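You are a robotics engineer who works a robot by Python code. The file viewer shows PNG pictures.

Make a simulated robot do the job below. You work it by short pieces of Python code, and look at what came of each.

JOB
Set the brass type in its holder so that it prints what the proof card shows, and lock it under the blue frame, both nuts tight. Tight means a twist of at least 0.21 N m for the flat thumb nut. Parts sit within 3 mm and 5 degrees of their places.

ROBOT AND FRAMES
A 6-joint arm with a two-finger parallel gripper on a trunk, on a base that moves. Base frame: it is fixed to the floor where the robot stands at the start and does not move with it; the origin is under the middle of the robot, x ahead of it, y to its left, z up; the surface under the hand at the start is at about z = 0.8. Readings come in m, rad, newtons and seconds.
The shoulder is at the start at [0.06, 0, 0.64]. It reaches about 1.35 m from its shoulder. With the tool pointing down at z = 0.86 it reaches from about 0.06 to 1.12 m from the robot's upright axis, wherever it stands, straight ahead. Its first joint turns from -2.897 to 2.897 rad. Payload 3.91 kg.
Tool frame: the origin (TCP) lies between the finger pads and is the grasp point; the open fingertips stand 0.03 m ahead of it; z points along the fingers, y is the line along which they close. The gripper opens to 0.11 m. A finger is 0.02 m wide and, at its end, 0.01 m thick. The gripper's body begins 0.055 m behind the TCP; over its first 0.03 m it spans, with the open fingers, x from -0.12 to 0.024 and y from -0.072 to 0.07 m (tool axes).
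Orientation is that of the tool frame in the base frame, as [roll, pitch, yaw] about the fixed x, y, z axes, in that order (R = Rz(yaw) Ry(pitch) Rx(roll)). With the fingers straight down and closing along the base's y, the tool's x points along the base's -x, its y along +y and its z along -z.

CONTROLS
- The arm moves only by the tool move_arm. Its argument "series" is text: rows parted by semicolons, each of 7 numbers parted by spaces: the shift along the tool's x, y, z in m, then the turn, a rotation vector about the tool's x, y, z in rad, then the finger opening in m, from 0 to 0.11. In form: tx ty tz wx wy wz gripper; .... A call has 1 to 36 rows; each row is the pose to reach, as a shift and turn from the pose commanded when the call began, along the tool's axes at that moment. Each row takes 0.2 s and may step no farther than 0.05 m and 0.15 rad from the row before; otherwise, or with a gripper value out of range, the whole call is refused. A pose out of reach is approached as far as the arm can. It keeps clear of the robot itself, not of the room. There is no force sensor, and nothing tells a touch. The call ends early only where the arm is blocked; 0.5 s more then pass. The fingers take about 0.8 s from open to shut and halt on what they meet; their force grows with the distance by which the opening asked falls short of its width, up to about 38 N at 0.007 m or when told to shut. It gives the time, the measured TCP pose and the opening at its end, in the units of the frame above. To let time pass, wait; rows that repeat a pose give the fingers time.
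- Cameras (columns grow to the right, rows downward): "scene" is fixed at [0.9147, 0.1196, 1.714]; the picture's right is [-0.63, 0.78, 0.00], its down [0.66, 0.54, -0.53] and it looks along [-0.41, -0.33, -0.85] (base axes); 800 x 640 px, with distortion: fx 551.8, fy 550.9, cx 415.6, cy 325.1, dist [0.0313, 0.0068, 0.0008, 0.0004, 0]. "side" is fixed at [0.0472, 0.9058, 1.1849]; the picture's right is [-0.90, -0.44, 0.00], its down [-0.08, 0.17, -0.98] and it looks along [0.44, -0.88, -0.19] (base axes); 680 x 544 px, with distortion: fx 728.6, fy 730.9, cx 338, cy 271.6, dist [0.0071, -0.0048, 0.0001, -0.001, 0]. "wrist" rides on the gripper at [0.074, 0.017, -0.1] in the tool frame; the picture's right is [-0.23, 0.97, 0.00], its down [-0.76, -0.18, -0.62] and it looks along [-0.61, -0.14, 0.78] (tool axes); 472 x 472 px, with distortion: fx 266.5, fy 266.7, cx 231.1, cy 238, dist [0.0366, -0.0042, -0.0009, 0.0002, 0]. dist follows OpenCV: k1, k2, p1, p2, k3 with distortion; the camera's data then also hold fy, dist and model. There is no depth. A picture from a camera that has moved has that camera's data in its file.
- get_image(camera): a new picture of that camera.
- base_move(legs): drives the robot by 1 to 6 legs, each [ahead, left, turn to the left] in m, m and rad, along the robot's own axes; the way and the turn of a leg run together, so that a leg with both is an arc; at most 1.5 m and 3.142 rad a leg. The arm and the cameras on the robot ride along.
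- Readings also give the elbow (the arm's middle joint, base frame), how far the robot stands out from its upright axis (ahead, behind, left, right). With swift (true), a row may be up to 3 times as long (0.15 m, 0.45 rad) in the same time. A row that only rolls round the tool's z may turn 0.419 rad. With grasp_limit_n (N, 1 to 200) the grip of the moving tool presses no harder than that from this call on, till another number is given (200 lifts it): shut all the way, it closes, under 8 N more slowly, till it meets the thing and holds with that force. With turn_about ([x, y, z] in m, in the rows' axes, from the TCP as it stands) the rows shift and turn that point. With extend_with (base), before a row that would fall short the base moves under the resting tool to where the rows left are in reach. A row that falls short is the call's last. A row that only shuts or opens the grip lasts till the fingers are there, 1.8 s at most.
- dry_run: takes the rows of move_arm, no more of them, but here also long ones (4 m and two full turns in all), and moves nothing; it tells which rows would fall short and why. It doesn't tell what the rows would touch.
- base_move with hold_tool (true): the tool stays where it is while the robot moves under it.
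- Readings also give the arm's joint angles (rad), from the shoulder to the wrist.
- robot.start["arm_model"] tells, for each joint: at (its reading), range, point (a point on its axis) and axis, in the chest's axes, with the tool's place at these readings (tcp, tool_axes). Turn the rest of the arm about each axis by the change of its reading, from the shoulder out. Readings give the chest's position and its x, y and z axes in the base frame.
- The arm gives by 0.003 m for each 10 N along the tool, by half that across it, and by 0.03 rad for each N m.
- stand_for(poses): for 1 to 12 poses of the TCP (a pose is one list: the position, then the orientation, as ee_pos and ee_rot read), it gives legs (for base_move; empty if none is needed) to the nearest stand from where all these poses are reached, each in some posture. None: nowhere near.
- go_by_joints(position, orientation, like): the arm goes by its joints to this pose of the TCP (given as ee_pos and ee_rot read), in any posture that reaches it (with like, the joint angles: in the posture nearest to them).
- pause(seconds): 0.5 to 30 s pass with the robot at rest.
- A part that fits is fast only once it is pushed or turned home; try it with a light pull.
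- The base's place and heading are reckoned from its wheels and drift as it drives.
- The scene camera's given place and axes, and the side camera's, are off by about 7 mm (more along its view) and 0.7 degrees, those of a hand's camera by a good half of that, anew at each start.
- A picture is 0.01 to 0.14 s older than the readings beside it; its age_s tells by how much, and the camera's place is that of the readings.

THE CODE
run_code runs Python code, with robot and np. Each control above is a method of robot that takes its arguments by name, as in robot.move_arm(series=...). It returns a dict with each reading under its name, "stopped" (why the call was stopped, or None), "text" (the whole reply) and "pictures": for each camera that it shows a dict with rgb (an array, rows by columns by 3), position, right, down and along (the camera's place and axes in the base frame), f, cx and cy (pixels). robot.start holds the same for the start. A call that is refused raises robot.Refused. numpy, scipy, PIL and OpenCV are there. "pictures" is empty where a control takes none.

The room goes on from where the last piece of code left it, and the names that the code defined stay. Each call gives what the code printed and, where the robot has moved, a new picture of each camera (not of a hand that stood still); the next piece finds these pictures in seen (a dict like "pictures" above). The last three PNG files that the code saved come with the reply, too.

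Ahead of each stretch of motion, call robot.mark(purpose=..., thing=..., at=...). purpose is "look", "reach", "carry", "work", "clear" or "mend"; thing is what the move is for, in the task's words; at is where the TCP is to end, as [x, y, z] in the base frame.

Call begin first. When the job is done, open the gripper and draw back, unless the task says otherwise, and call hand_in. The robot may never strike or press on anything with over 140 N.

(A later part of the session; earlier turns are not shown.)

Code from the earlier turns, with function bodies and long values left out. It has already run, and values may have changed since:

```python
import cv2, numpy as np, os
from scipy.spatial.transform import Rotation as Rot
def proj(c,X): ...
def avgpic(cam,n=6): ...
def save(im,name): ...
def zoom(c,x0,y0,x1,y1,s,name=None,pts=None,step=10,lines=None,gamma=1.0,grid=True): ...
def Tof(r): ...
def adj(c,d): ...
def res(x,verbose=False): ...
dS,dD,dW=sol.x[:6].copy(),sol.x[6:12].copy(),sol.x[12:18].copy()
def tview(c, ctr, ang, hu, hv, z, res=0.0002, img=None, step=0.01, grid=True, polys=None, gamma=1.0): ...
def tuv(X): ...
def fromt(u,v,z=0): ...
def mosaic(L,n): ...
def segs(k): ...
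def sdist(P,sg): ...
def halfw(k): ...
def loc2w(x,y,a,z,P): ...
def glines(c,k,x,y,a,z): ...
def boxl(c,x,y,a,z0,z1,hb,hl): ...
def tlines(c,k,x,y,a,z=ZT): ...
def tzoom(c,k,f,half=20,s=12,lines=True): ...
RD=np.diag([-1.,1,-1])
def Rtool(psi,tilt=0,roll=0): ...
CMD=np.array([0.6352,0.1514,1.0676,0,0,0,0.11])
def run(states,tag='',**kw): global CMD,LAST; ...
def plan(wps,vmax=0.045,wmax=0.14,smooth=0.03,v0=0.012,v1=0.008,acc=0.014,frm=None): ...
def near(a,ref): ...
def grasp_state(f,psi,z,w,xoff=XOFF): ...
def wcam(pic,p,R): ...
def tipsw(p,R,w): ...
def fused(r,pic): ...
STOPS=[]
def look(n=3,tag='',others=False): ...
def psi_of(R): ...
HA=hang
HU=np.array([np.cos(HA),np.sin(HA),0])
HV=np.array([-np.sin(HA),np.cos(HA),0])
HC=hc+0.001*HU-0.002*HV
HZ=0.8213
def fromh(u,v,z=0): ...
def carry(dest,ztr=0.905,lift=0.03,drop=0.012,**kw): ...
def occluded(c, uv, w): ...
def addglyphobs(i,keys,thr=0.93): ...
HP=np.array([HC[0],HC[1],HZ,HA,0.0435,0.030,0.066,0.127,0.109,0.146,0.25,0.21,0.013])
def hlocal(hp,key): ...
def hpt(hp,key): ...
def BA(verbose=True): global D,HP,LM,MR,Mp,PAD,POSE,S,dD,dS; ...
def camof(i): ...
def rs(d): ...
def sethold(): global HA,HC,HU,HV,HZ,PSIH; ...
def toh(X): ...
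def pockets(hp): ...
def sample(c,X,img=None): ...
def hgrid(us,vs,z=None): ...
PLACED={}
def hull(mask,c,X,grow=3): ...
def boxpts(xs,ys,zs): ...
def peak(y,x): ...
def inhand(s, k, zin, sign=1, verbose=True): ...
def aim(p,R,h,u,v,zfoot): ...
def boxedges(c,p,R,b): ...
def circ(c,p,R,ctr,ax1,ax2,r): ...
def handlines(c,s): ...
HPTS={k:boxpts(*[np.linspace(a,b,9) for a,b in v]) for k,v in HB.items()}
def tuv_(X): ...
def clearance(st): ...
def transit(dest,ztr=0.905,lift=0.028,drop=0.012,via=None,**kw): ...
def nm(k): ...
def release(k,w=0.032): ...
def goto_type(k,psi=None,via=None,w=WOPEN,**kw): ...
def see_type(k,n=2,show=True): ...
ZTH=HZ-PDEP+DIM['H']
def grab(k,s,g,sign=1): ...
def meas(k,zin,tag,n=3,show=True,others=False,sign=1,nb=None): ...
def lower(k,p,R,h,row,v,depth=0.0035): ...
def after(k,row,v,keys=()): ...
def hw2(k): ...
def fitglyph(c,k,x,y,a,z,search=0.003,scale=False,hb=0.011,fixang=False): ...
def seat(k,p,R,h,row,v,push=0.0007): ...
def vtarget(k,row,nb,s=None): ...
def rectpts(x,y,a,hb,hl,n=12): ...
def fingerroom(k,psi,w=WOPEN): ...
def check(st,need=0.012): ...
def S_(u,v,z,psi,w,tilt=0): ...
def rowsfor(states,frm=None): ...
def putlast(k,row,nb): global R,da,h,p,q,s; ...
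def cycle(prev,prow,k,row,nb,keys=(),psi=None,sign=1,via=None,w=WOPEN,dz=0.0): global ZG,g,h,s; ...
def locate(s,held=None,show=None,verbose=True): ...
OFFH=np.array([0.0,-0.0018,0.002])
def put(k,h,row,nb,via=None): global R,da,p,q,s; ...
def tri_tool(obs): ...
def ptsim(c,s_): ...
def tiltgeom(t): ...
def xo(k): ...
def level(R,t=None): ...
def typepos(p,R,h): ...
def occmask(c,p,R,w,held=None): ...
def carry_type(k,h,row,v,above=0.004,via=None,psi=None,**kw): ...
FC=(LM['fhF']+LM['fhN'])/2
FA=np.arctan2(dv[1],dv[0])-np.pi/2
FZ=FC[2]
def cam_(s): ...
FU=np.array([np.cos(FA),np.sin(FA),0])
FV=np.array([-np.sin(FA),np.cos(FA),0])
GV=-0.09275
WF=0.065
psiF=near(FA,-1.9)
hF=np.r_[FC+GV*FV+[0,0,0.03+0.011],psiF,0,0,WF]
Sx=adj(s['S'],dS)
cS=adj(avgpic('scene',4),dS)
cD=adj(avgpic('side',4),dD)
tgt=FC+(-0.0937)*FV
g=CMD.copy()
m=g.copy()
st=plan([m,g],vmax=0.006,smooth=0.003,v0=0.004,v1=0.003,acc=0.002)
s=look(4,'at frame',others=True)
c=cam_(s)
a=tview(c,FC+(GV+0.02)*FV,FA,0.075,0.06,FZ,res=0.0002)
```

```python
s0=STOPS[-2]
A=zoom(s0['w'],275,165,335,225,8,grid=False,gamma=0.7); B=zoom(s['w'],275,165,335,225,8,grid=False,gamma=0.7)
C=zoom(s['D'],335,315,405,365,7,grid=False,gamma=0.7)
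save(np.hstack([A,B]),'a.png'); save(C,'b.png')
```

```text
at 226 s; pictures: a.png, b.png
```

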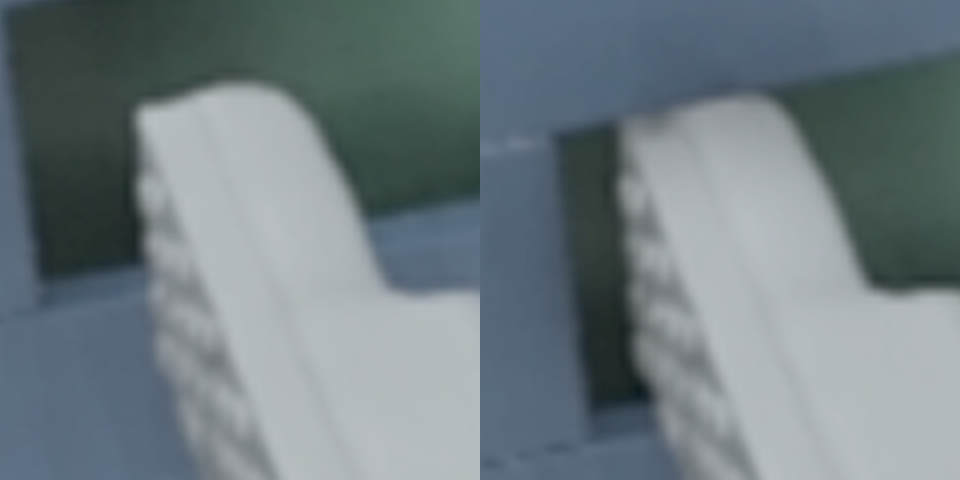

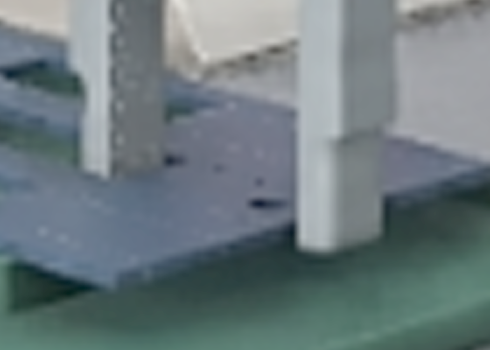

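```python
from scipy.optimize import least_squares
FD=dict(ou=0.0676,ov=0.1207,w=0.0127,pitch=0.0438,l1=0.0351,l2=0.0656,l3=0.0565,th=0.004)
def fedges(fd):
    E=[]  # (a,b,normal pointing to the free side)
    def rect(u0,u1,v0,v1,sg,nm):
        E.append((nm+'u0',(u0,v0),(u0,v1),(-sg,0)));E.append((nm+'u1',(u1,v0),(u1,v1),(sg,0)))
        E.append((nm+'v0',(u0,v0),(u1,v0),(0,-sg)));E.append((nm+'v1',(u0,v1),(u1,v1),(0,sg)))
    rect(-fd['ou'],fd['ou'],-fd['ov'],fd['ov'],1,'o')
    for i,(uc,l) in enumerate(((fd['pitch'],fd['l1']),(0,fd['l2']),(-fd['pitch'],fd['l3']))): rect(uc-fd['w'],uc+fd['w'],-l,l,-1,'w%d'%(i+1))
    return E
def fpts(fd,camloc,step=0.006):
    out=[]
    for nm,a,b,n in fedges(FD):
        L=np.linalg.norm(np.subtract(b,a)); out.append(np.linspace(0.003/L,1-0.003/L,max(2,int(L/step))))
    P=[];N=[];T=[];NM=[]
    for ts,(nm,a,b,n) in zip(out,fedges(fd)):
        a=np.array(a);b=np.array(b);n=np.array(n,float); z=-fd['th'] if (camloc[:2]-a)@n>0 else 0
        for t in ts: P.append(np.r_[a+(b-a)*t,z]);N.append(np.r_[n,0]);T.append(np.r_[(b-a)/np.linalg.norm(b-a),0]);NM.append(nm)
    return np.array(P),np.array(N),np.array(T),np.array(NM)
def fobs(c,p,R,mask=None,rng=4,fd=None,minc=10):
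    fd=fd or FD; cl=R.T@(c['position']-p); P,N,T,NM=fpts(fd,cl)
    X=P@R.T+p; uv=proj(c,X); tt=proj(c,X+0.001*T@R.T)-uv; tt/=np.linalg.norm(tt,axis=1)[:,None]
    nn=np.c_[-tt[:,1],tt[:,0]]; nn*=np.sign(((proj(c,X+0.001*N@R.T)-uv)*nn).sum(1))[:,None]
    im=c['rgb'].astype(np.float32); H,W=im.shape[:2]; ds=np.arange(-rng-1,rng+1.01,0.25); idx=[];q=[]
    for i in range(len(P)):
        if (X[i]-c['position'])@c['along']<0.02 or uv[i].min()<rng+4 or uv[i,0]>W-rng-5 or uv[i,1]>H-rng-5: continue
        G=(uv[i]+ds[:,None,None]*nn[i]+np.array([-1.5,-.5,.5,1.5])[None,:,None]*tt[i]).astype(np.float32)
        if mask is not None and mask[G[...,1].round().astype(int),G[...,0].round().astype(int)].any(): continue
        v=cv2.remap(im,G[...,0],G[...,1],cv2.INTER_CUBIC).mean(1); a=v[:4].mean(0); b=v[-4:].mean(0)
        if not(a[2]>a[0]*1.2 and a[2]>a[1]*1.08) or (b[2]>b[0]*1.2 and b[2]>b[1]*1.12) or np.linalg.norm(a-b)<minc: continue
        y=v@(b-a)/np.linalg.norm(b-a); gq=y[4:]-y[:-4]; pk=peak(gq,ds[2:-2])
        if pk is None: continue
        idx.append(i); q.append(uv[i]+pk[0]*nn[i])
    idx=np.array(idx,int); return dict(c=c,idx=idx,q=np.array(q),n=nn[idx],cl=cl,nm=NM[idx])
def fres(o,p,R,fd):
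    P=fpts(fd,o['cl'])[0][o['idx']]; return ((o['q']-proj(o['c'],P@R.T+p))*o['n']).sum(1)
def fitframe(c,p,R,mask=None,rngs=(6,3,2.5),prior=(1,1,1,1,1,1),verbose=True):
    p0,R0=p.copy(),R.copy(); x=np.zeros(6)
    for rng in rngs:
        o=fobs(c,p,R,mask,rng)
        f=lambda x:np.r_[fres(o,p0+R0@x[:3],R0@Rot.from_rotvec(x[3:]).as_matrix(),FD)/0.2,x/np.array(prior)]
        r=least_squares(f,x,loss='soft_l1',x_scale=1e-3); x=r.x; p=p0+R0@x[:3]; R=R0@Rot.from_rotvec(x[3:]).as_matrix()
    e=fres(o,p,R,FD); sd=np.sqrt(np.diag(np.linalg.inv(r.jac.T@r.jac)))
    if verbose: print('n',len(e),'mad %.2f'%np.median(abs(e)),'dx',(x*1e3).round(2),'sd',(sd*1e3).round(2),{k:round(float(np.median(e[o['nm']==k])),2) for k in sorted(set(o['nm']))})
    return p,R,o
RF0=np.c_[FU,FV,[0,0,1.]]
for ss in (s0,s):
    c=cam_(ss); keep=dict(PLACED); PLACED.clear(); mk=occmask(c,ss['p'],ss['R'],ss['width'],None); PLACED.update(keep)
    p,R,o=fitframe(c,FC,RF0,mk)
    print('tip in frame coords',(R.T@(ss['p']+0.03*ss['R'][:,2]-p)*1e3).round(2),'tool rot vs frame',(Rot.from_matrix(R.T@ss['R']@RD.T).as_rotvec()*1e3).round(1))
p,R,o=fitframe(adj(s['S'],dS),FC,RF0,None,rngs=(2.5,2),prior=(1,1,1e-4,1e-4,1e-4,1))
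```

```text
n 132 mad 0.22 dx [ 0.07 -0.49 -0.16 -1.78 -9.22  0.57] sd [0.06 0.04 0.11 1.11 1.17 0.59] {np.str_('ou0'): -0.23, np.str_('ou1'): -0.01, np.str_('ov0'): 0.07, np.str_('w1u0'): -0.08, np.str_('w1u1'): 0.33, np.str_('w1v1'): -2.61, np.str_('w2u0'): -0.25, np.str_('w2u1'): -0.15, np.str_('w2v0'): -0.02, np.str_('w3u0'): -0.47, np.str_('w3u1'): -0.67, np.str_('w3v0'): 0.11}
tip in frame coords [  2.12 -90.81  10.07] tool rot vs frame [-1.8  5.9  1.3]
n 95 mad 0.23 dx [  0.    -0.07   0.05  -5.97 -10.93  -0.  ] sd [0.05 0.06 0.09 1.65 1.84 0.55] {np.str_('ou0'): -0.03, np.str_('ou1'): 0.21, np.str_('ov0'): 0.01, np.str_('w1u0'): 0.02, np.str_('w1u1'): 0.22, np.str_('w2u0'): -0.38, np.str_('w2u1'): -0.08, np.str_('w3u0'): -0.71, np.str_('w3u1'): -0.49, np.str_('w3v0'): 0.17}
tip in frame coords [ -1.32 -93.58  -4.13] tool rot vs frame [2.3 6.7 4.1]
n 215 mad 0.24 dx [ 0.58 -0.58  0.11  0.   -0.04 -3.19] sd [0.1  0.07 0.18 0.1  0.11 0.79] {np.str_('ou0'): 0.07, np.str_('ou1'): 0.09, np.str_('ov0'): -0.1, np.str_('ov1'): 0.05, np.str_('w1u0'): -0.26, np.str_('w1u1'): -0.42, np.str_('w1v0'): -0.22, np.str_('w1v1'): 0.02, np.str_('w2u0'): -0.42, np.str_('w2u1'): -0.3, np.str_('w2v0'): 0.81, np.str_('w2v1'): 0.04, np.str_('w3u0'): -0.75, np.str_('w3u1'): -0.23, np.str_('w3v0'): -0.52, np.str_('w3v1'): 0.08}
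at 226 s; pictures: none, as the robot has not moved
```

```python
g=CMD.copy(); g[2]-=0.0008; g[6]=0.060
g2=g.copy(); g2[6]=0.040
robot.mark(purpose='reach',thing='blue frame',at=[float(x) for x in g[:3]])
run([g,g2,g2],'grip frame',grasp_limit_n=200)
s1=look(3,'gripped frame')
def fmask(ss):
    c=cam_(ss); keep=dict(PLACED); PLACED.clear(); mk=occmask(c,ss['p'],ss['R'],ss['width'],None); PLACED.update(keep); return c,mk
c,mk=fmask(s1); p,R,o=fitframe(c,FC,RF0,mk)
REL1=(s1['R'].T@(p-s1['p']),s1['R'].T@R)
print('tip in frame coords',(R.T@(s1['p']+0.03*s1['R'][:,2]-p)*1e3).round(2),'tool rot vs frame',(Rot.from_matrix(R.T@s1['R']@RD.T).as_rotvec()*1e3).round(1))
```

```text
grip frame t=227.7 n=3 err mm [ 0.5 -2.9  0.3] mrad [ 5.6  0.7 -4.8] w 0.055 q7 1.52 
look gripped frame: fused-cmd [ 0.3 -2.9  0.3] [ 5.9 -0.5 -5.4] cam-read [-0.4  0.1  0. ] [ 0.5 -2.4 -1.1]
n 97 mad 0.20 dx [ 0.29 -0.68 -0.73 -7.46 -8.73 -1.54] sd [0.04 0.04 0.09 1.7  1.82 0.47] {np.str_('ou0'): -0.07, np.str_('ou1'): 0.35, np.str_('ov0'): 0.01, np.str_('w1u0'): 0.08, np.str_('w1u1'): 0.18, np.str_('w1v1'): 1.73, np.str_('w2u0'): -0.26, np.str_('w2u1'): -0.15, np.str_('w3u0'): -0.81, np.str_('w3u1'): -0.59, np.str_('w3v0'): 0.13}
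tip in frame coords [ -0.5  -93.01  -5.31] tool rot vs frame [ 5.9 14.4 -3.8]
at 228 s; pictures: scene, wrist, side
```

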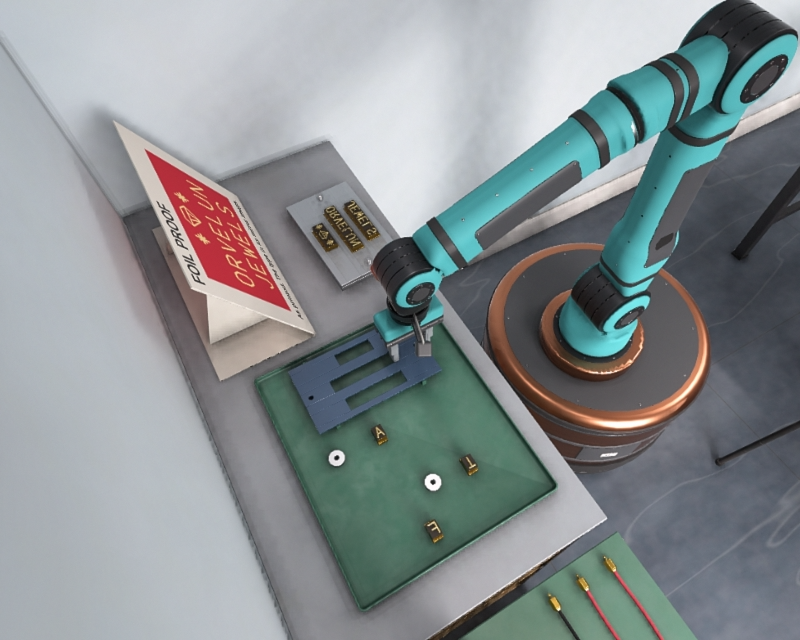

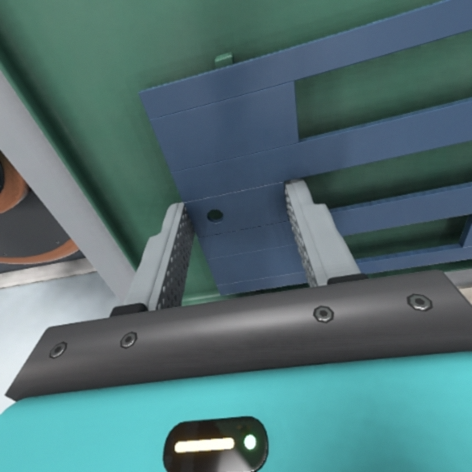

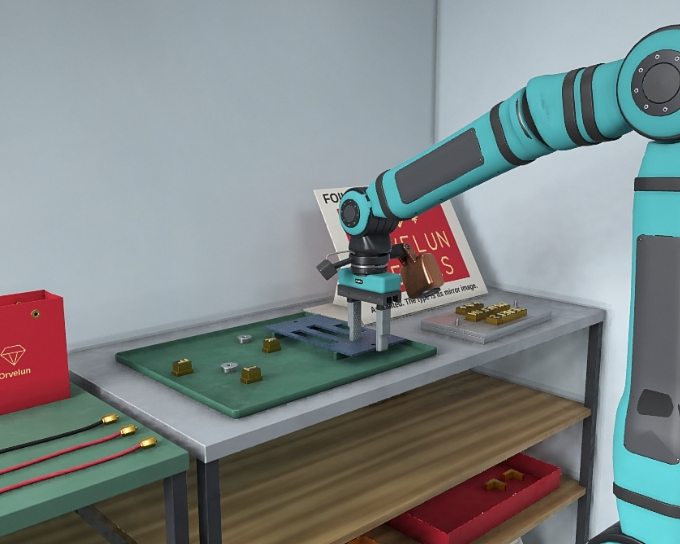

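```python
g=CMD.copy(); g[2]+=0.014
robot.mark(purpose='carry',thing='blue frame',at=[float(x) for x in fromh(0,-0.093,0.045)])
run(plan([g],vmax=0.008,v0=0.003,v1=0.004,acc=0.003),'lift frame')
s2=look(3,'lifted frame',others=True)
c,mk=fmask(s2); p,R,o=fitframe(c,s2['p']+s2['R']@REL1[0],s2['R']@REL1[1],mk)
REL2=(s2['R'].T@(p-s2['p']),s2['R'].T@R)
print('tip in frame coords',(R.T@(s2['p']+0.03*s2['R'][:,2]-p)*1e3).round(2),'tool rot vs frame',(Rot.from_matrix(R.T@s2['R']@RD.T).as_rotvec()*1e3).round(1))
save(zoom(s2['D'],250,290,430,380,5,grid=False),'a.png')
```

```text
lift frame t=229.0 n=4 err mm [-1.8 -1.8 -0.2] mrad [-1.   3.1 -3.9] w 0.055 q7 1.53 
look lifted frame: fused-cmd [-0.8 -1.   0.3] [-2.   3.1 -4.3] cam-read [1.9 1.5 1. ] [-2.1 -0.1 -0.9]
n 96 mad 0.29 dx [-0.06 -0.06  0.16  1.13  4.1   0.38] sd [0.05 0.05 0.12 1.73 2.47 0.6 ] {np.str_('ou0'): -0.13, np.str_('ou1'): -0.27, np.str_('ov0'): 0.02, np.str_('w1u0'): 0.15, np.str_('w1u1'): 0.86, np.str_('w2u0'): -0.54, np.str_('w2u1'): -0.25, np.str_('w3u0'): -0.89, np.str_('w3u1'): -0.47, np.str_('w3v0'): 0.1}
tip in frame coords [ -0.46 -92.95  -5.37] tool rot vs frame [ 4.7 10.3 -4.2]
at 229 s; pictures: scene, wrist, side, a.png
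```

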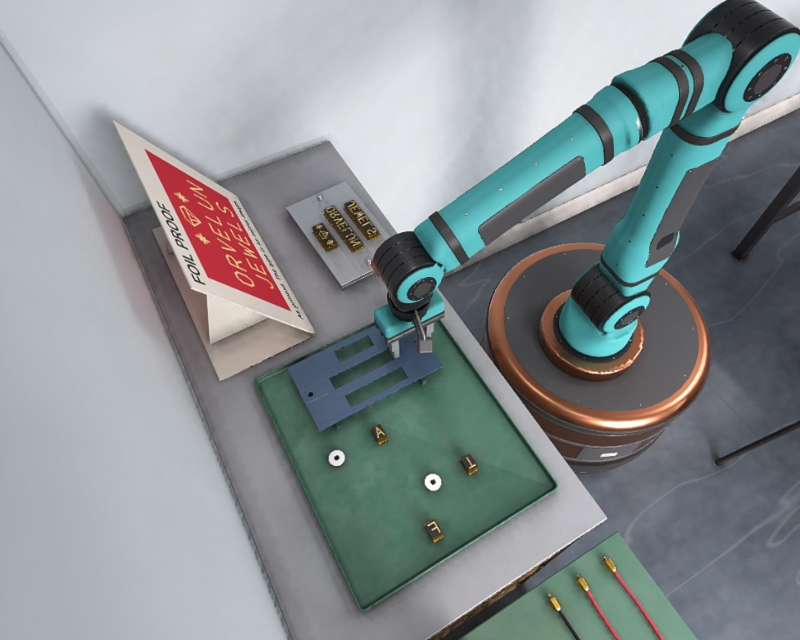

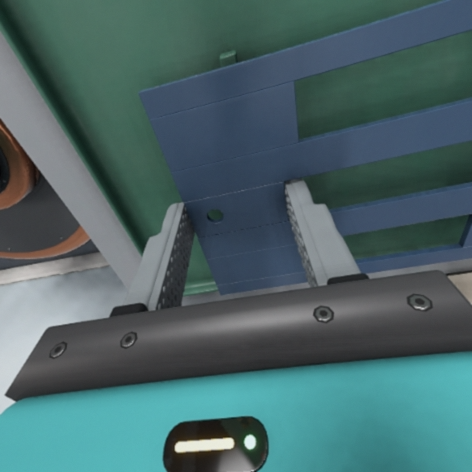

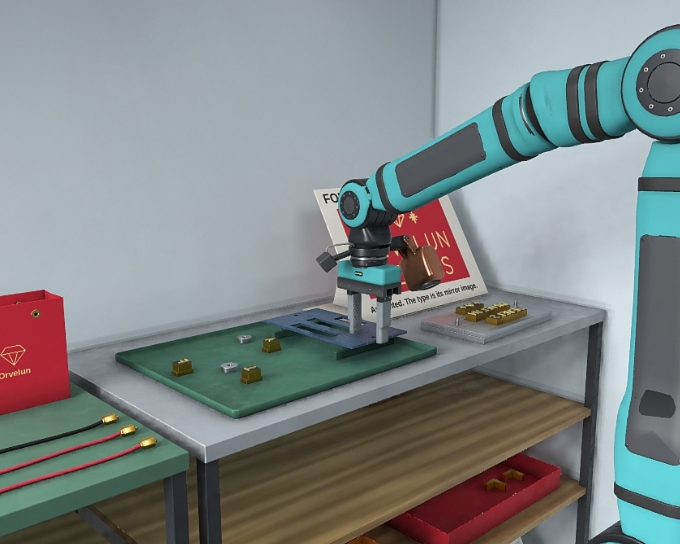

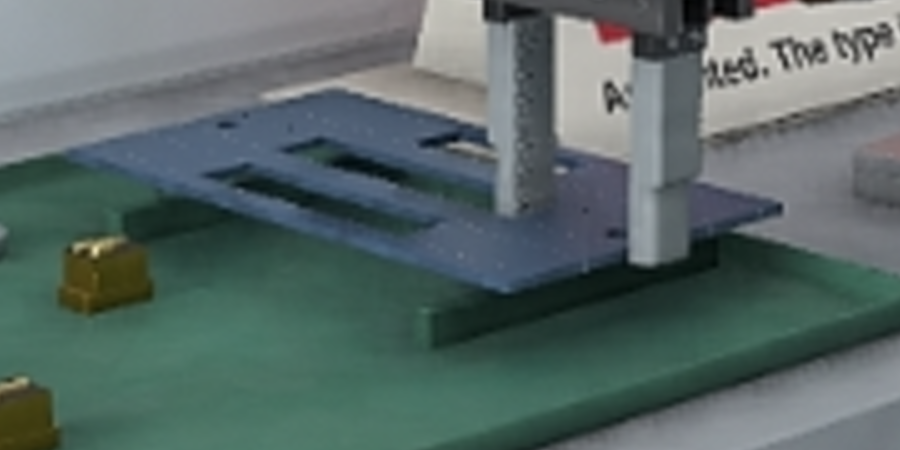

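```python
RH=np.c_[HU,HV,[0,0,1.]]
# frame in tool (drop the doubtful tilt about its long axis)
rv=Rot.from_matrix(REL2[1].T@RD.T).as_rotvec(); print(rv)
Rft=(Rot.from_rotvec([0.003,0.003,-0.004]).as_matrix()@RD).T   # tool<-frame
tipF=np.array([-0.00046,-0.09295,-0.00535]); pft=np.array([0,0,0.03])-Rft@tipF
def frame_of(st,off=np.zeros(3)):
    R=Rtool(*st[3:6]); return st[:3]+off+R@pft, R@Rft
def state_for(alpha,zfar,du=0,dv=0,dyaw=0,off=OFFH,w=0.040):
    # far hole (mid thickness) over the left stud, underside of the far edge at zfar above the holder
    R=Rot.from_euler('z',dyaw).as_matrix()@RH@Rot.from_euler('x',-alpha).as_matrix()
    p=fromh(du,0.1061+dv)-R@[0,0.1061,-0.002]; p[2]+=HZ+zfar-(p+R@[0,FD['ov'],-0.004])[2]
    Rt=R@Rft.T; pt=p-Rt@pft
    r=least_squares(lambda a:Rot.from_matrix(Rtool(*a).T@Rt).as_rotvec(),[HA,0,0]).x
    return np.r_[pt-off,r,w]
print(OFFH)
AL=np.radians(5.0)
fin=state_for(AL,0.0); print(fin)
R=Rtool(*fin[3:6]); print('inner fingertip corners',toh(fin[:3]+OFFH+np.array([[0,0.0275,0.03],[0,0.0375,0.03],[0,-0.0275,0.03]])@R.T)*1e3)
hov=state_for(AL,0.0165); print(hov)
FP=boxpts(np.linspace(-.0676,.0676,7),np.linspace(-.1207,.1207,13),(-0.004,0))
def fclear(st):
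    p,R=frame_of(st); X=FP@R.T+p; T=tuv_(X)
    a=np.array([0.0615,0.805]); b=np.array([0.211,1.063]); d=b-a
    uz=T[:,[0,2]]; tt=np.clip((uz-a)@d/(d@d),0,1); du=np.linalg.norm(uz-a-tt[:,None]*d,axis=1)
    dv=np.maximum(0,np.maximum(T[:,1]+0.309,-0.733-T[:,1]))
    return np.hypot(du,dv).min(),X[:,2].min()
a=CMD.copy(); a[2]=0.892; a[3]+=0.10
def mix(t,tp,z,tr):
    q=CMD+(hov-CMD)*t; q[3]=CMD[3]+(hov[3]-CMD[3])*tp; q[2]=z; q[4:6]=hov[4:6]*tr; return q
wps=[mix(0.0,0.03,0.888,0),mix(0.25,0.55,0.902,0),mix(0.62,0.93,0.903,0.5),mix(0.97,1,0.896,1),hov]
st=plan(wps,vmax=0.034,wmax=0.105,smooth=0.03,v0=0.008,v1=0.005,acc=0.008)
check(st)
for q in st: print(tuv_(q[None,:3])[0].round(3),np.degrees(q[3:6]).round(1),np.round(fclear(q),3),clearance(q))
```

```text
[ 0.00474495  0.01032077 -0.00421614]
[ 0.     -0.0018  0.002 ]
[ 0.38347454 -0.58437991  0.86520014 -0.31399392  0.00264632  0.08427207
  0.04      ]
inner fingertip corners [[-3.49876874e-01 -6.50823387e+01  8.34991979e+02]
 [-3.09832100e-01 -5.51179068e+01  8.34150258e+02]
 [-5.70123126e-01 -1.19886714e+02  8.39621442e+02]]
[ 0.38347454 -0.58437991  0.88170014 -0.31399392  0.00264632  0.08427207
  0.04      ]
rows 23, least clearance 89 mm (cop-card); every row is in reach
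[-0.077 -0.183  0.868] [-109.8    0.     0. ] [0.06  0.838] (np.float64(0.14877544227317877), 'cop-card')
[-0.077 -0.185  0.883] [-107.6    0.     0. ] [0.065 0.854] (np.float64(0.15245515093004142), 'cop-card')
[-0.077 -0.193  0.889] [-103.4    0.     0. ] [0.069 0.86 ] (np.float64(0.14805945134497994), 'cop-card')
[-0.078 -0.205  0.891] [-97.8   0.    0. ] [0.072 0.861] (np.float64(0.13932931822513386), 'cop-card')
[-0.078 -0.218  0.893] [-91.8   0.    0. ] [0.074 0.863] (np.float64(0.13056898552110022), 'cop-card')
[-0.079 -0.23   0.894] [-85.9   0.    0. ] [0.075 0.865] (np.float64(0.12244928634872007), 'cop-card')
[-0.079 -0.243  0.896] [-79.9   0.    0. ] [0.076 0.867] (np.float64(0.11507248175492739), 'cop-card')
[-0.08  -0.256  0.898] [-73.9   0.    0. ] [0.077 0.868] (np.float64(0.1085327988348951), 'cop-card')
[-0.08  -0.268  0.9  ] [-68.   0.   0.] [0.078 0.87 ] (np.float64(0.1029154117234731), 'cop-card')
[-0.081 -0.281  0.901] [-62.   0.   0.] [0.08  0.872] (np.float64(0.09828560860366561), 'cop-card')
[-0.082 -0.302  0.902] [-56.1   0.    0.2] [0.077 0.872] (np.float64(0.0943688877615976), 'cop-card')
[-0.083 -0.328  0.902] [-50.1   0.    0.7] [0.074 0.87 ] (np.float64(0.09135910038536217), 'cop-card')
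[-0.084 -0.353  0.902] [-44.2   0.    1.1] [0.074 0.869] (np.float64(0.08955478264591508), 'cop-card')
[-0.085 -0.379  0.903] [-38.2   0.    1.5] [0.076 0.868] (np.float64(0.08898897502351033), 'cop-card')
[-0.086 -0.405  0.903] [-32.3   0.1   1.9] [0.082 0.866] (np.float64(0.08967961727040077), 'cop-card')
[-0.087 -0.431  0.903] [-26.3   0.1   2.3] [0.091 0.865] (np.float64(0.0916287282601762), 'cop-card')
[-0.089 -0.465  0.902] [-23.3   0.1   2.9] [0.095 0.862] (np.float64(0.09309550536407922), 'cop-card')
[-0.09  -0.499  0.9  ] [-21.8   0.1   3.4] [0.097 0.858] (np.float64(0.09394693740876861), 'cop-card')
[-0.091 -0.532  0.898] [-20.3   0.1   4. ] [0.1   0.854] (np.float64(0.0948935866053228), 'cop-card')
[-0.093 -0.561  0.897] [-19.    0.1   4.5] [0.104 0.851] (np.float64(0.0957629792402906), 'cop-card')
[-0.094 -0.581  0.893] [-18.2   0.1   4.8] [0.105 0.846] (np.float64(0.09474668597961208), 'cop-card')
[-0.094 -0.592  0.885] [-18.    0.2   4.8] [0.102 0.838] (np.float64(0.09139964957990461), 'cop-card')
[-0.094 -0.595  0.882] [-18.    0.2   4.8] [0.1   0.835] (np.float64(0.08977102614918242), 'cop-card')
at 229 s; pictures: scene, wrist, side
```

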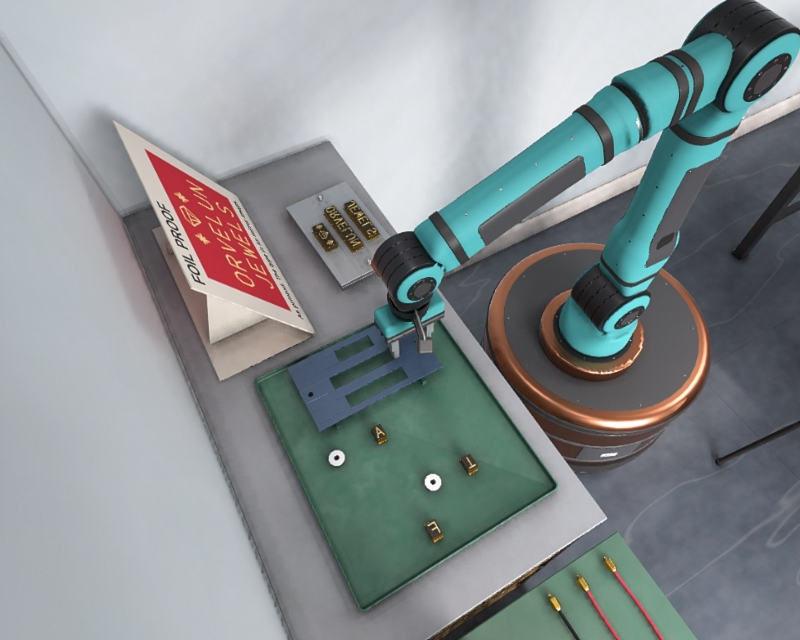

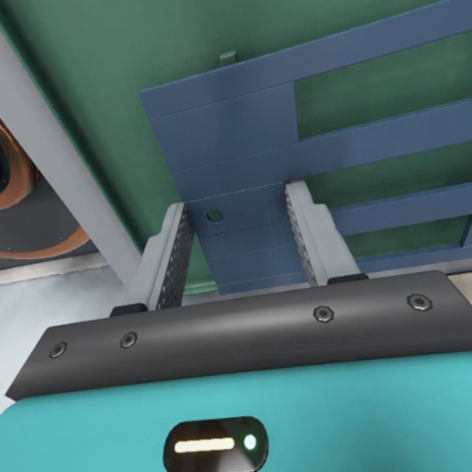

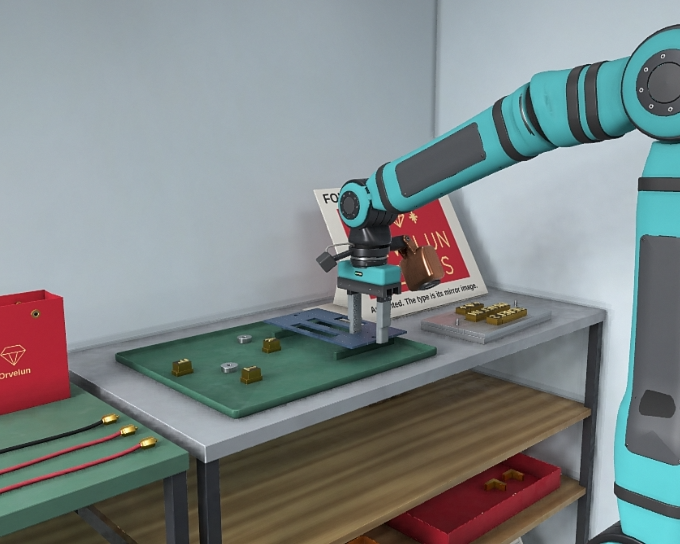

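```python
hov=state_for(AL,0.0175)
wps=[mix(0.0,0.03,0.888,0),mix(0.25,0.55,0.902,0),mix(0.62,0.93,0.903,0.5),mix(0.97,1,0.897,1),hov]
st=plan(wps,vmax=0.034,wmax=0.105,smooth=0.03,v0=0.008,v1=0.005,acc=0.008)
check(st)
robot.mark(purpose='carry',thing='blue frame',at=[float(x) for x in hov[:3]])
run(st,'carry frame')
s=look(6,'frame hover',others=True)
save(zoom(s['D'],400,270,570,350,6,grid=False),'a.png'); save(zoom(s['S'],275,165,405,300,7,grid=False),'b.png'); save(cv2.resize(s['w']['rgb'],None,fx=2,fy=2,interpolation=cv2.INTER_CUBIC),'c.png')
```

```text
rows 23, least clearance 89 mm (cop-card); every row is in reach
carry frame t=234.1 n=23 err mm [-0.4 -3.7  0.5] mrad [-3.7 -3.7 -7.6] w 0.055 q7 -0.70 
look frame hover: fused-cmd [-0.5 -3.6  0.1] [-3.6 -3.8 -7.7] cam-read [-0.3  0.2 -0.8] [ 0.1 -0.3 -0.2]
at 234 s; pictures: scene, wrist, side, a.png, b.png, c.png
```

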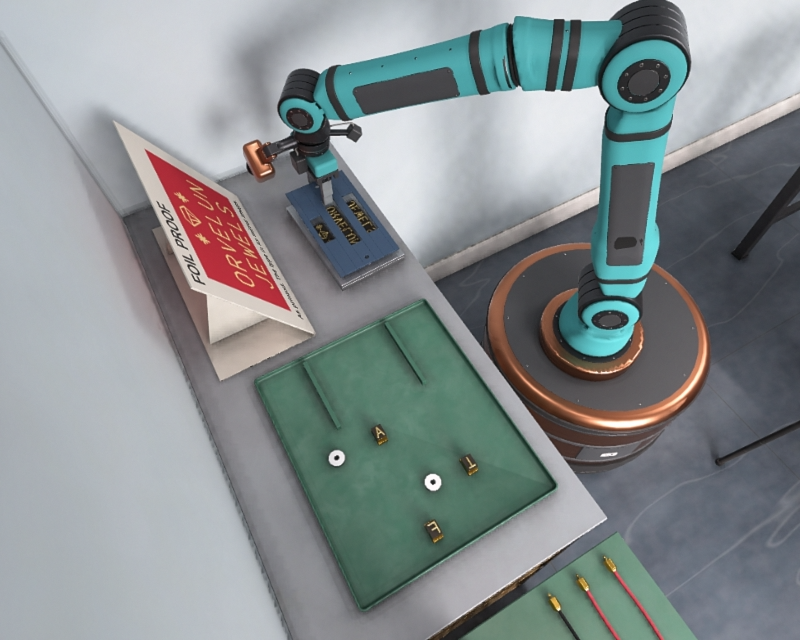

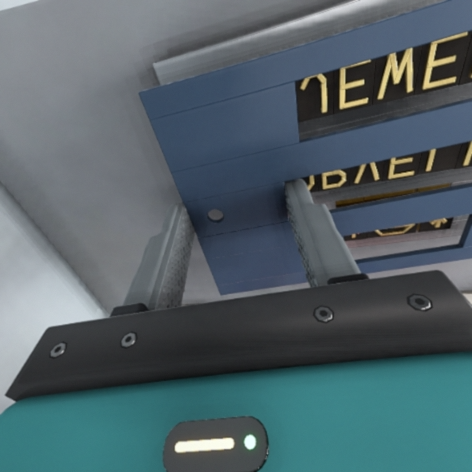

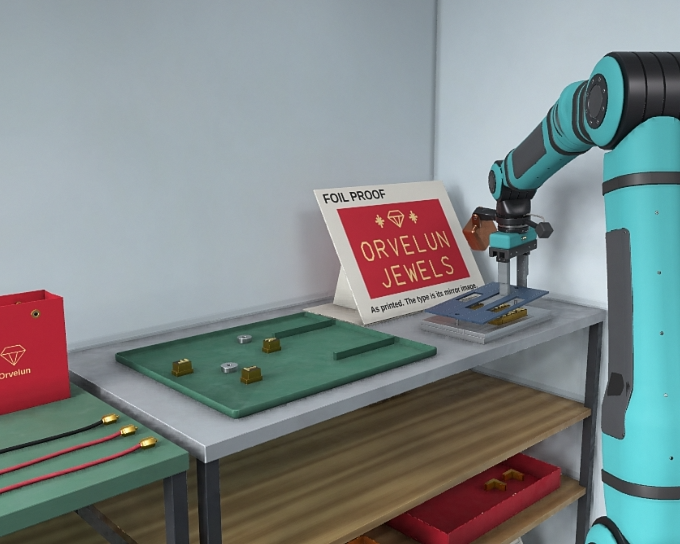

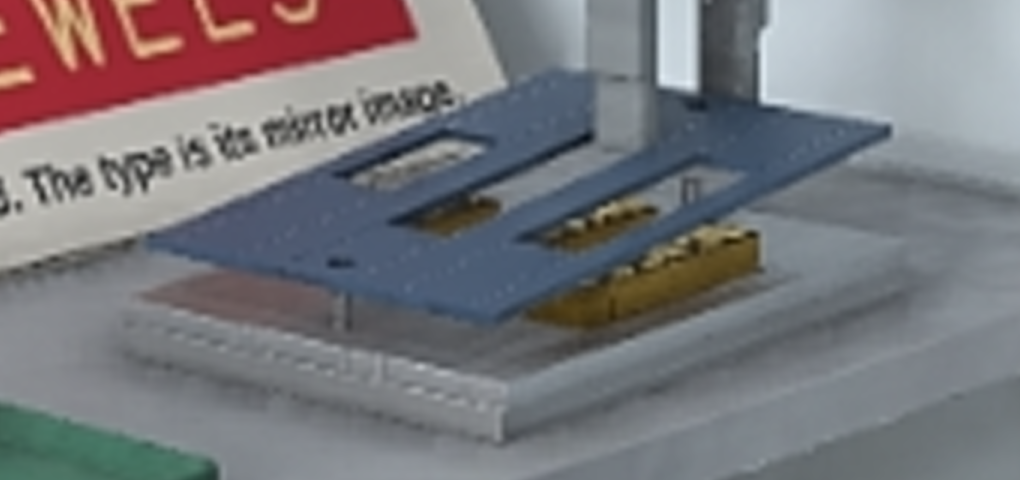

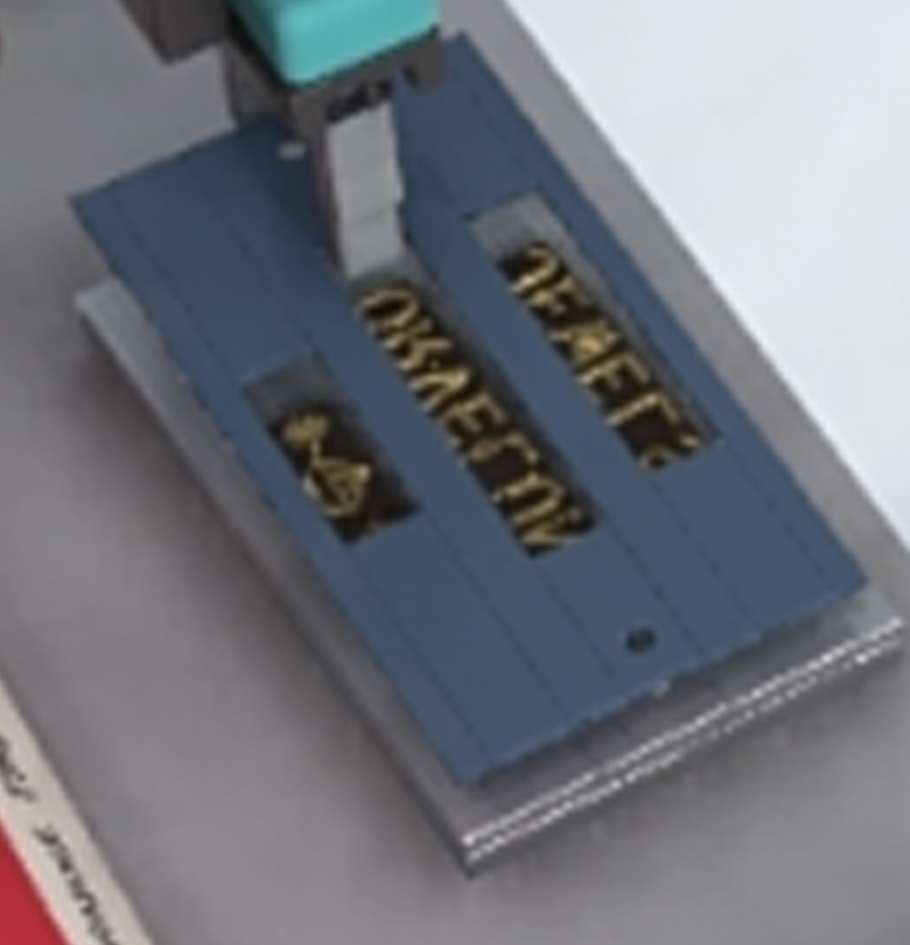

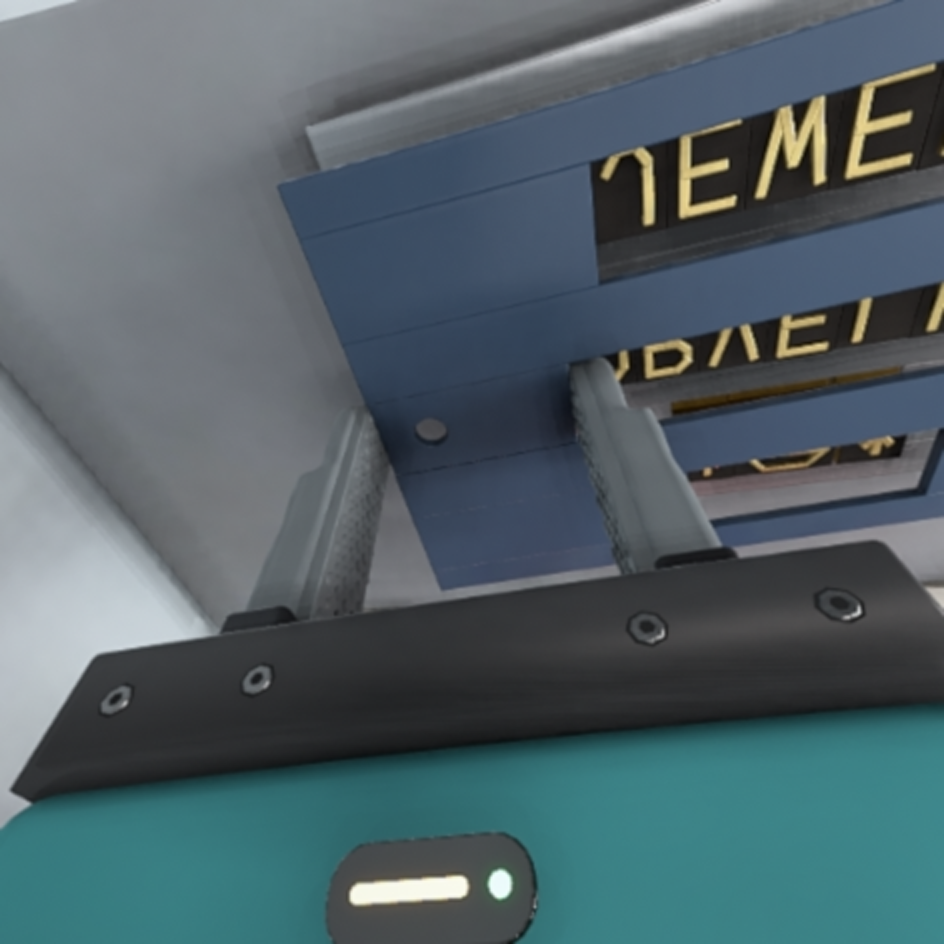

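```python
def hframe(p,R,nm=''):
    pts=np.array([[0,0.1061,-0.002],[0,-0.1061,-0.002],[0,FD['ov'],-0.004]])@R.T+p
    h=toh(pts); h[:,2]-=HZ; rv=Rot.from_matrix(RH.T@R).as_rotvec()
    print(nm,'far hole',(h[0]*1e3).round(2),'near hole',(h[1]*1e3).round(2),'far edge z %.1f'%(h[2,2]*1e3),'rot mrad',(rv*1e3).round(1))
pf,Rf=s['p']+s['R']@pft,s['R']@Rft; hframe(pf,Rf,'by readings')
c,mk=fmask(s); p,R,ow=fitframe(c,pf,Rf,mk); hframe(p,R,'wrist rel')
print('tip in frame coords',(R.T@(s['p']+0.03*s['R'][:,2]-p)*1e3).round(2),'tool rot vs frame',(Rot.from_matrix(R.T@s['R']@RD.T).as_rotvec()*1e3).round(1))
cS=adj(avgpic('scene',12),dS); cD=adj(avgpic('side',12),dD)
def handmask(c,ss):
    m=np.zeros(c['rgb'].shape[:2],np.uint8); w=ss['width']
    for sg in(-1,1):
        X=boxpts((-.012,.012),(sg*(w/2-.001),sg*(w/2+.018)),(-0.06,0.031))@ss['R'].T+ss['p']; hull(m,c,X)
    hull(m,c,boxpts((-.03,.03),(-.07,.07),(-.11,-.045))@ss['R'].T+ss['p']); return m
pS,RS,oS=fitframe(cS,pf,Rf,handmask(cS,s),rngs=(2.5,2),prior=(1,1,1e-3,5e-3,5e-3,1)); hframe(pS,RS,'scene')
pD,RDd,oD=fitframe(cD,pf,Rf,handmask(cD,s),rngs=(2,1.5),prior=(1,1e-3,1,5e-3,5e-3,3e-3)); hframe(pD,RDd,'side')
def outl(p,R):
    L=[]
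    for nm,a,b,n in fedges(FD): L.append(np.linspace(np.r_[a,0],np.r_[b,0],8)@R.T+p)
    t=np.linspace(0,2*np.pi,20)
    for v in(-.1061,.1061): L.append(np.c_[.0047*np.cos(t),v+.0047*np.sin(t),0*t]@R.T+p)
    return L
def houtl():
    L=[loc2w(HP[0],HP[1],HP[3],HZ,np.array([[a,b,0] for a,b in((-.07355,-.12545),(.07355,-.12545),(.07355,.12545),(-.07355,.12545),(-.07355,-.12545))]))]
    for v in(-.1061,.1061): L.append(np.array([fromh(0,v,0),fromh(0,v,0.0125)]))
    return L
print(HC,HP)
save(zoom(cS,275,165,405,300,7,grid=False,lines=[proj(cS,l) for l in outl(pS,RS)+houtl()]),'a.png')
save(zoom(cD,410,275,560,345,7,grid=False,lines=[proj(cD,l) for l in outl(pf,Rf)+houtl()]),'b.png')
```

```text
by readings far hole [  1.78 104.09  18.43] near hole [ 6.0000e-02 -1.0726e+02  3.7400e+01] far edge z 15.1 rot mrad [-89.5  -4.4  -7.9]
n 94 mad 0.47 dx [ 0.39  0.19  0.09 -5.91  0.84 -1.37] sd [0.07 0.05 0.11 1.8  2.05 0.72] {np.str_('ou0'): 0.11, np.str_('ou1'): -0.0, np.str_('ov0'): 0.0, np.str_('w1u0'): -0.2, np.str_('w1u1'): -0.28, np.str_('w1v1'): 0.56, np.str_('w2u0'): -0.84, np.str_('w2u1'): 0.48, np.str_('w3u0'): -1.29, np.str_('w3u1'): -2.92, np.str_('w3v0'): 0.15}
wrist rel far hole [  2.31 104.21  17.89] near hole [   0.3  -107.01   38.1 ] far edge z 14.5 rot mrad [-95.4  -3.6  -9.3]
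tip in frame coords [ -0.72 -93.11  -5.99] tool rot vs frame [ 8.9  2.2 -2.6]
n 203 mad 0.18 dx [ 1.91  3.23  4.79  4.17  0.41 -1.04] sd [0.32 0.72 0.98 2.28 2.74 1.15] {np.str_('ou0'): 0.01, np.str_('ou1'): 0.13, np.str_('ov0'): 0.01, np.str_('ov1'): 0.07, np.str_('w1u0'): -0.41, np.str_('w1u1'): 0.07, np.str_('w1v0'): 0.09, np.str_('w1v1'): 0.32, np.str_('w2u0'): -0.71, np.str_('w2u1'): -0.08, np.str_('w2v1'): 0.29, np.str_('w3u0'): 1.2, np.str_('w3u1'): 0.02, np.str_('w3v0'): 0.16, np.str_('w3v1'): 0.12}
scene far hole [  3.8  107.76  23.36] near hole [   1.87 -103.66   41.45] far edge z 20.1 rot mrad [-85.3  -4.   -8.9]
n 170 mad 0.15 dx [ 0.27  0.44  0.21  4.76 -0.76  0.66] sd [0.73 1.07 0.42 1.03 1.04 2.12] {np.str_('ou0'): -0.02, np.str_('ou1'): -0.01, np.str_('ov0'): 0.03, np.str_('ov1'): 0.09, np.str_('w1u0'): -0.27, np.str_('w1u1'): -0.2, np.str_('w1v0'): -0.05, np.str_('w1v1'): 0.82, np.str_('w2u0'): -0.14, np.str_('w2u1'): -1.71, np.str_('w2v1'): 0.03, np.str_('w3u0'): -0.19, np.str_('w3u1'): 1.06, np.str_('w3v0'): 0.17, np.str_('w3v1'): 0.04}
side far hole [  1.98 104.6   19.1 ] near hole [   0.41 -106.83   37.07] far edge z 15.9 rot mrad [-84.8  -5.1  -7.2]
[ 0.41124882 -0.50061428  0.        ] [ 0.41124882 -0.50061428  0.82003075 -0.30975163  0.0437986   0.03053145
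  0.06665817  0.12773415  0.10950423  0.14711991  0.25086654  0.21224643
  0.01199551]
at 234 s; pictures: a.png, b.png
```

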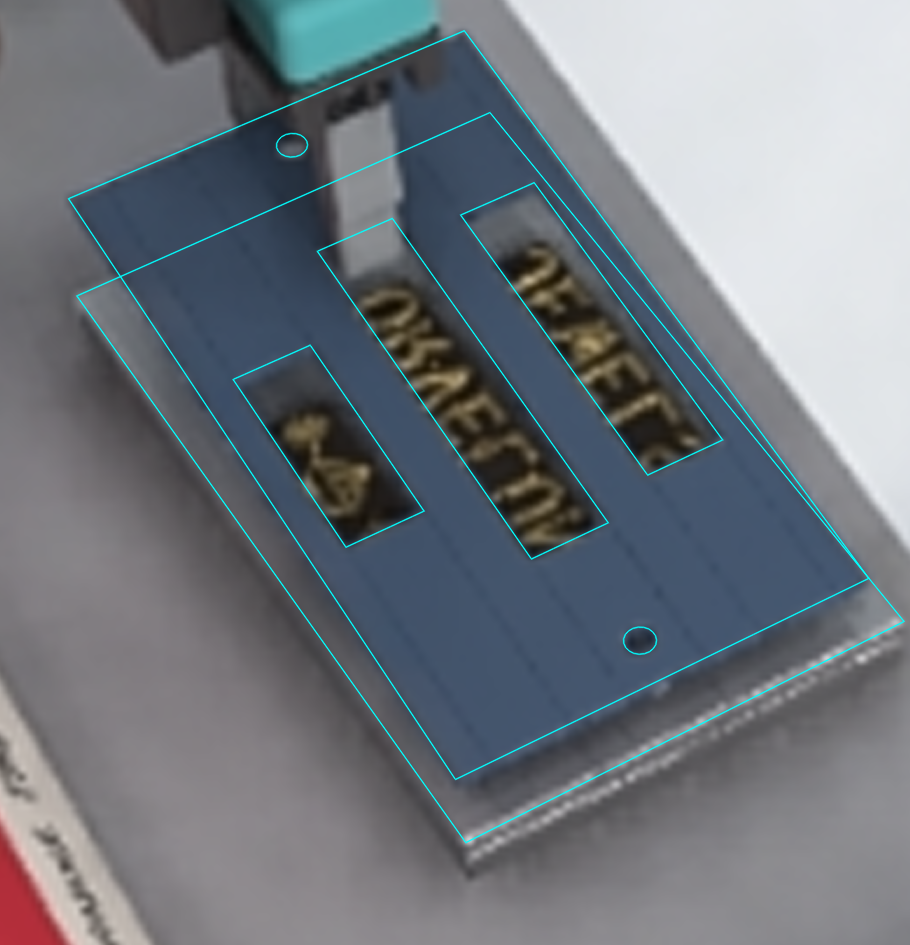

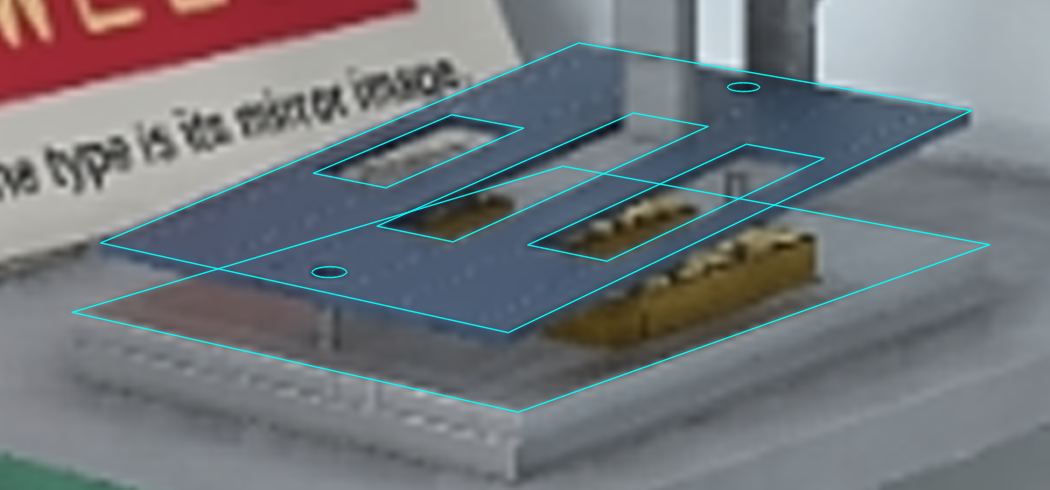

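```python
c=wcam(s['w'],s['p'],s['R'])
ob=[]
for k in ['J','Em','W','Ec','R','V','En']:
    u,v=PLACED[k]; X=fromh(u,v,ZTH)
    f=fitglyph(c,k,X[0],X[1],HA,ZTH,search=0.003)
    if f: h=toh([f['x'],f['y'],0])[0]; print(k,((h[:2]-[u,v])*1e3).round(2),'ncc %.2f'%f['ncc'],'ang %.1f'%((f['a']-HA)*1e3))
# scene camera against glyphs (picture with the holder uncovered)
cS0=adj(s2['S'],dS); d=[]
for k,(u,v) in PLACED.items():
    X=fromh(u,v,ZTH); f=fitglyph(cS0,k,X[0],X[1],HA,ZTH,search=0.001,fixang=True)
    h=toh([f['x'],f['y'],0])[0]; d.append(np.r_[u*1e3,v*1e3,(h[:2]-[u,v])*1e3,f['ncc']])
d=np.array(d); print(d.round(2)); print('median',np.median(d[:,2:4],0))
cD0=adj(s2['D'],dD)
L=[np.array([fromh(a,v,HZ),fromh(a,v,HZ+0.0125)]) for v in(-.1061,.1061) for a in(0,)]
A=zoom(cD0,445,305,470,335,16,grid=False,lines=[proj(cD0,l) for l in L]); B=zoom(cD0,503,290,528,320,16,grid=False,lines=[proj(cD0,l) for l in L])
C=zoom(cD,445,305,470,335,16,grid=False,lines=[proj(cD,l) for l in L+outl(pD,RDd)])
save(np.hstack([A,B,C]),'a.png')
a=tview(c,fromh(-0.035,-0.05),HA,0.05,0.09,ZTH,res=0.0002); save(a,'b.png')
```

```text
J [-0.26 -0.93] ncc 0.88 ang -6.7
Em [-0.26 -0.86] ncc 0.88 ang -0.6
W [-0.25 -0.97] ncc 0.94 ang -3.3
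Ec [-0.15 -0.47] ncc 0.90 ang 1.4
R [-0.2  -0.84] ncc 0.74 ang 31.3
V [ 0.02 -0.66] ncc 0.74 ang 1.3
En [-0.1  -0.47] ncc 0.75 ang -10.9
[[ 4.378e+01 -2.488e+01 -6.000e-01 -5.000e-01  9.600e-01]
 [ 4.368e+01 -8.500e-01  2.300e-01 -2.700e-01  8.100e-01]
 [ 4.359e+01  2.463e+01  1.400e-01  2.300e-01  9.100e-01]
 [-1.200e-01 -5.505e+01  1.900e-01 -3.900e-01  8.700e-01]
 [-2.000e-01 -3.690e+01 -2.300e-01 -8.700e-01  8.200e-01]
 [-1.000e-01 -1.915e+01  2.000e-02  1.100e-01  9.100e-01]
 [ 2.400e-01 -1.210e+00  7.000e-02  3.000e-02  8.500e-01]
 [-5.500e-01  1.722e+01  3.100e-01  1.300e-01  9.000e-01]
 [ 3.800e-01  3.483e+01  1.600e-01  9.000e-02  8.600e-01]
 [-6.000e-02  5.284e+01  7.000e-01  1.600e-01  8.500e-01]
 [-4.395e+01 -4.543e+01 -5.200e-01 -5.700e-01  9.000e-01]
 [-4.391e+01 -2.755e+01 -3.700e-01 -6.400e-01  8.600e-01]
 [-4.372e+01 -9.690e+00 -7.600e-01 -5.400e-01  9.200e-01]
 [-4.386e+01  7.890e+00 -7.000e-02  2.200e-01  8.700e-01]
 [-4.390e+01  2.644e+01  1.700e-01  1.200e+00  8.600e-01]
 [-4.334e+01  4.517e+01  5.000e-02 -6.000e-02  8.300e-01]]
median [ 0.06322458 -0.01464391]
at 234 s; pictures: a.png, b.png
```

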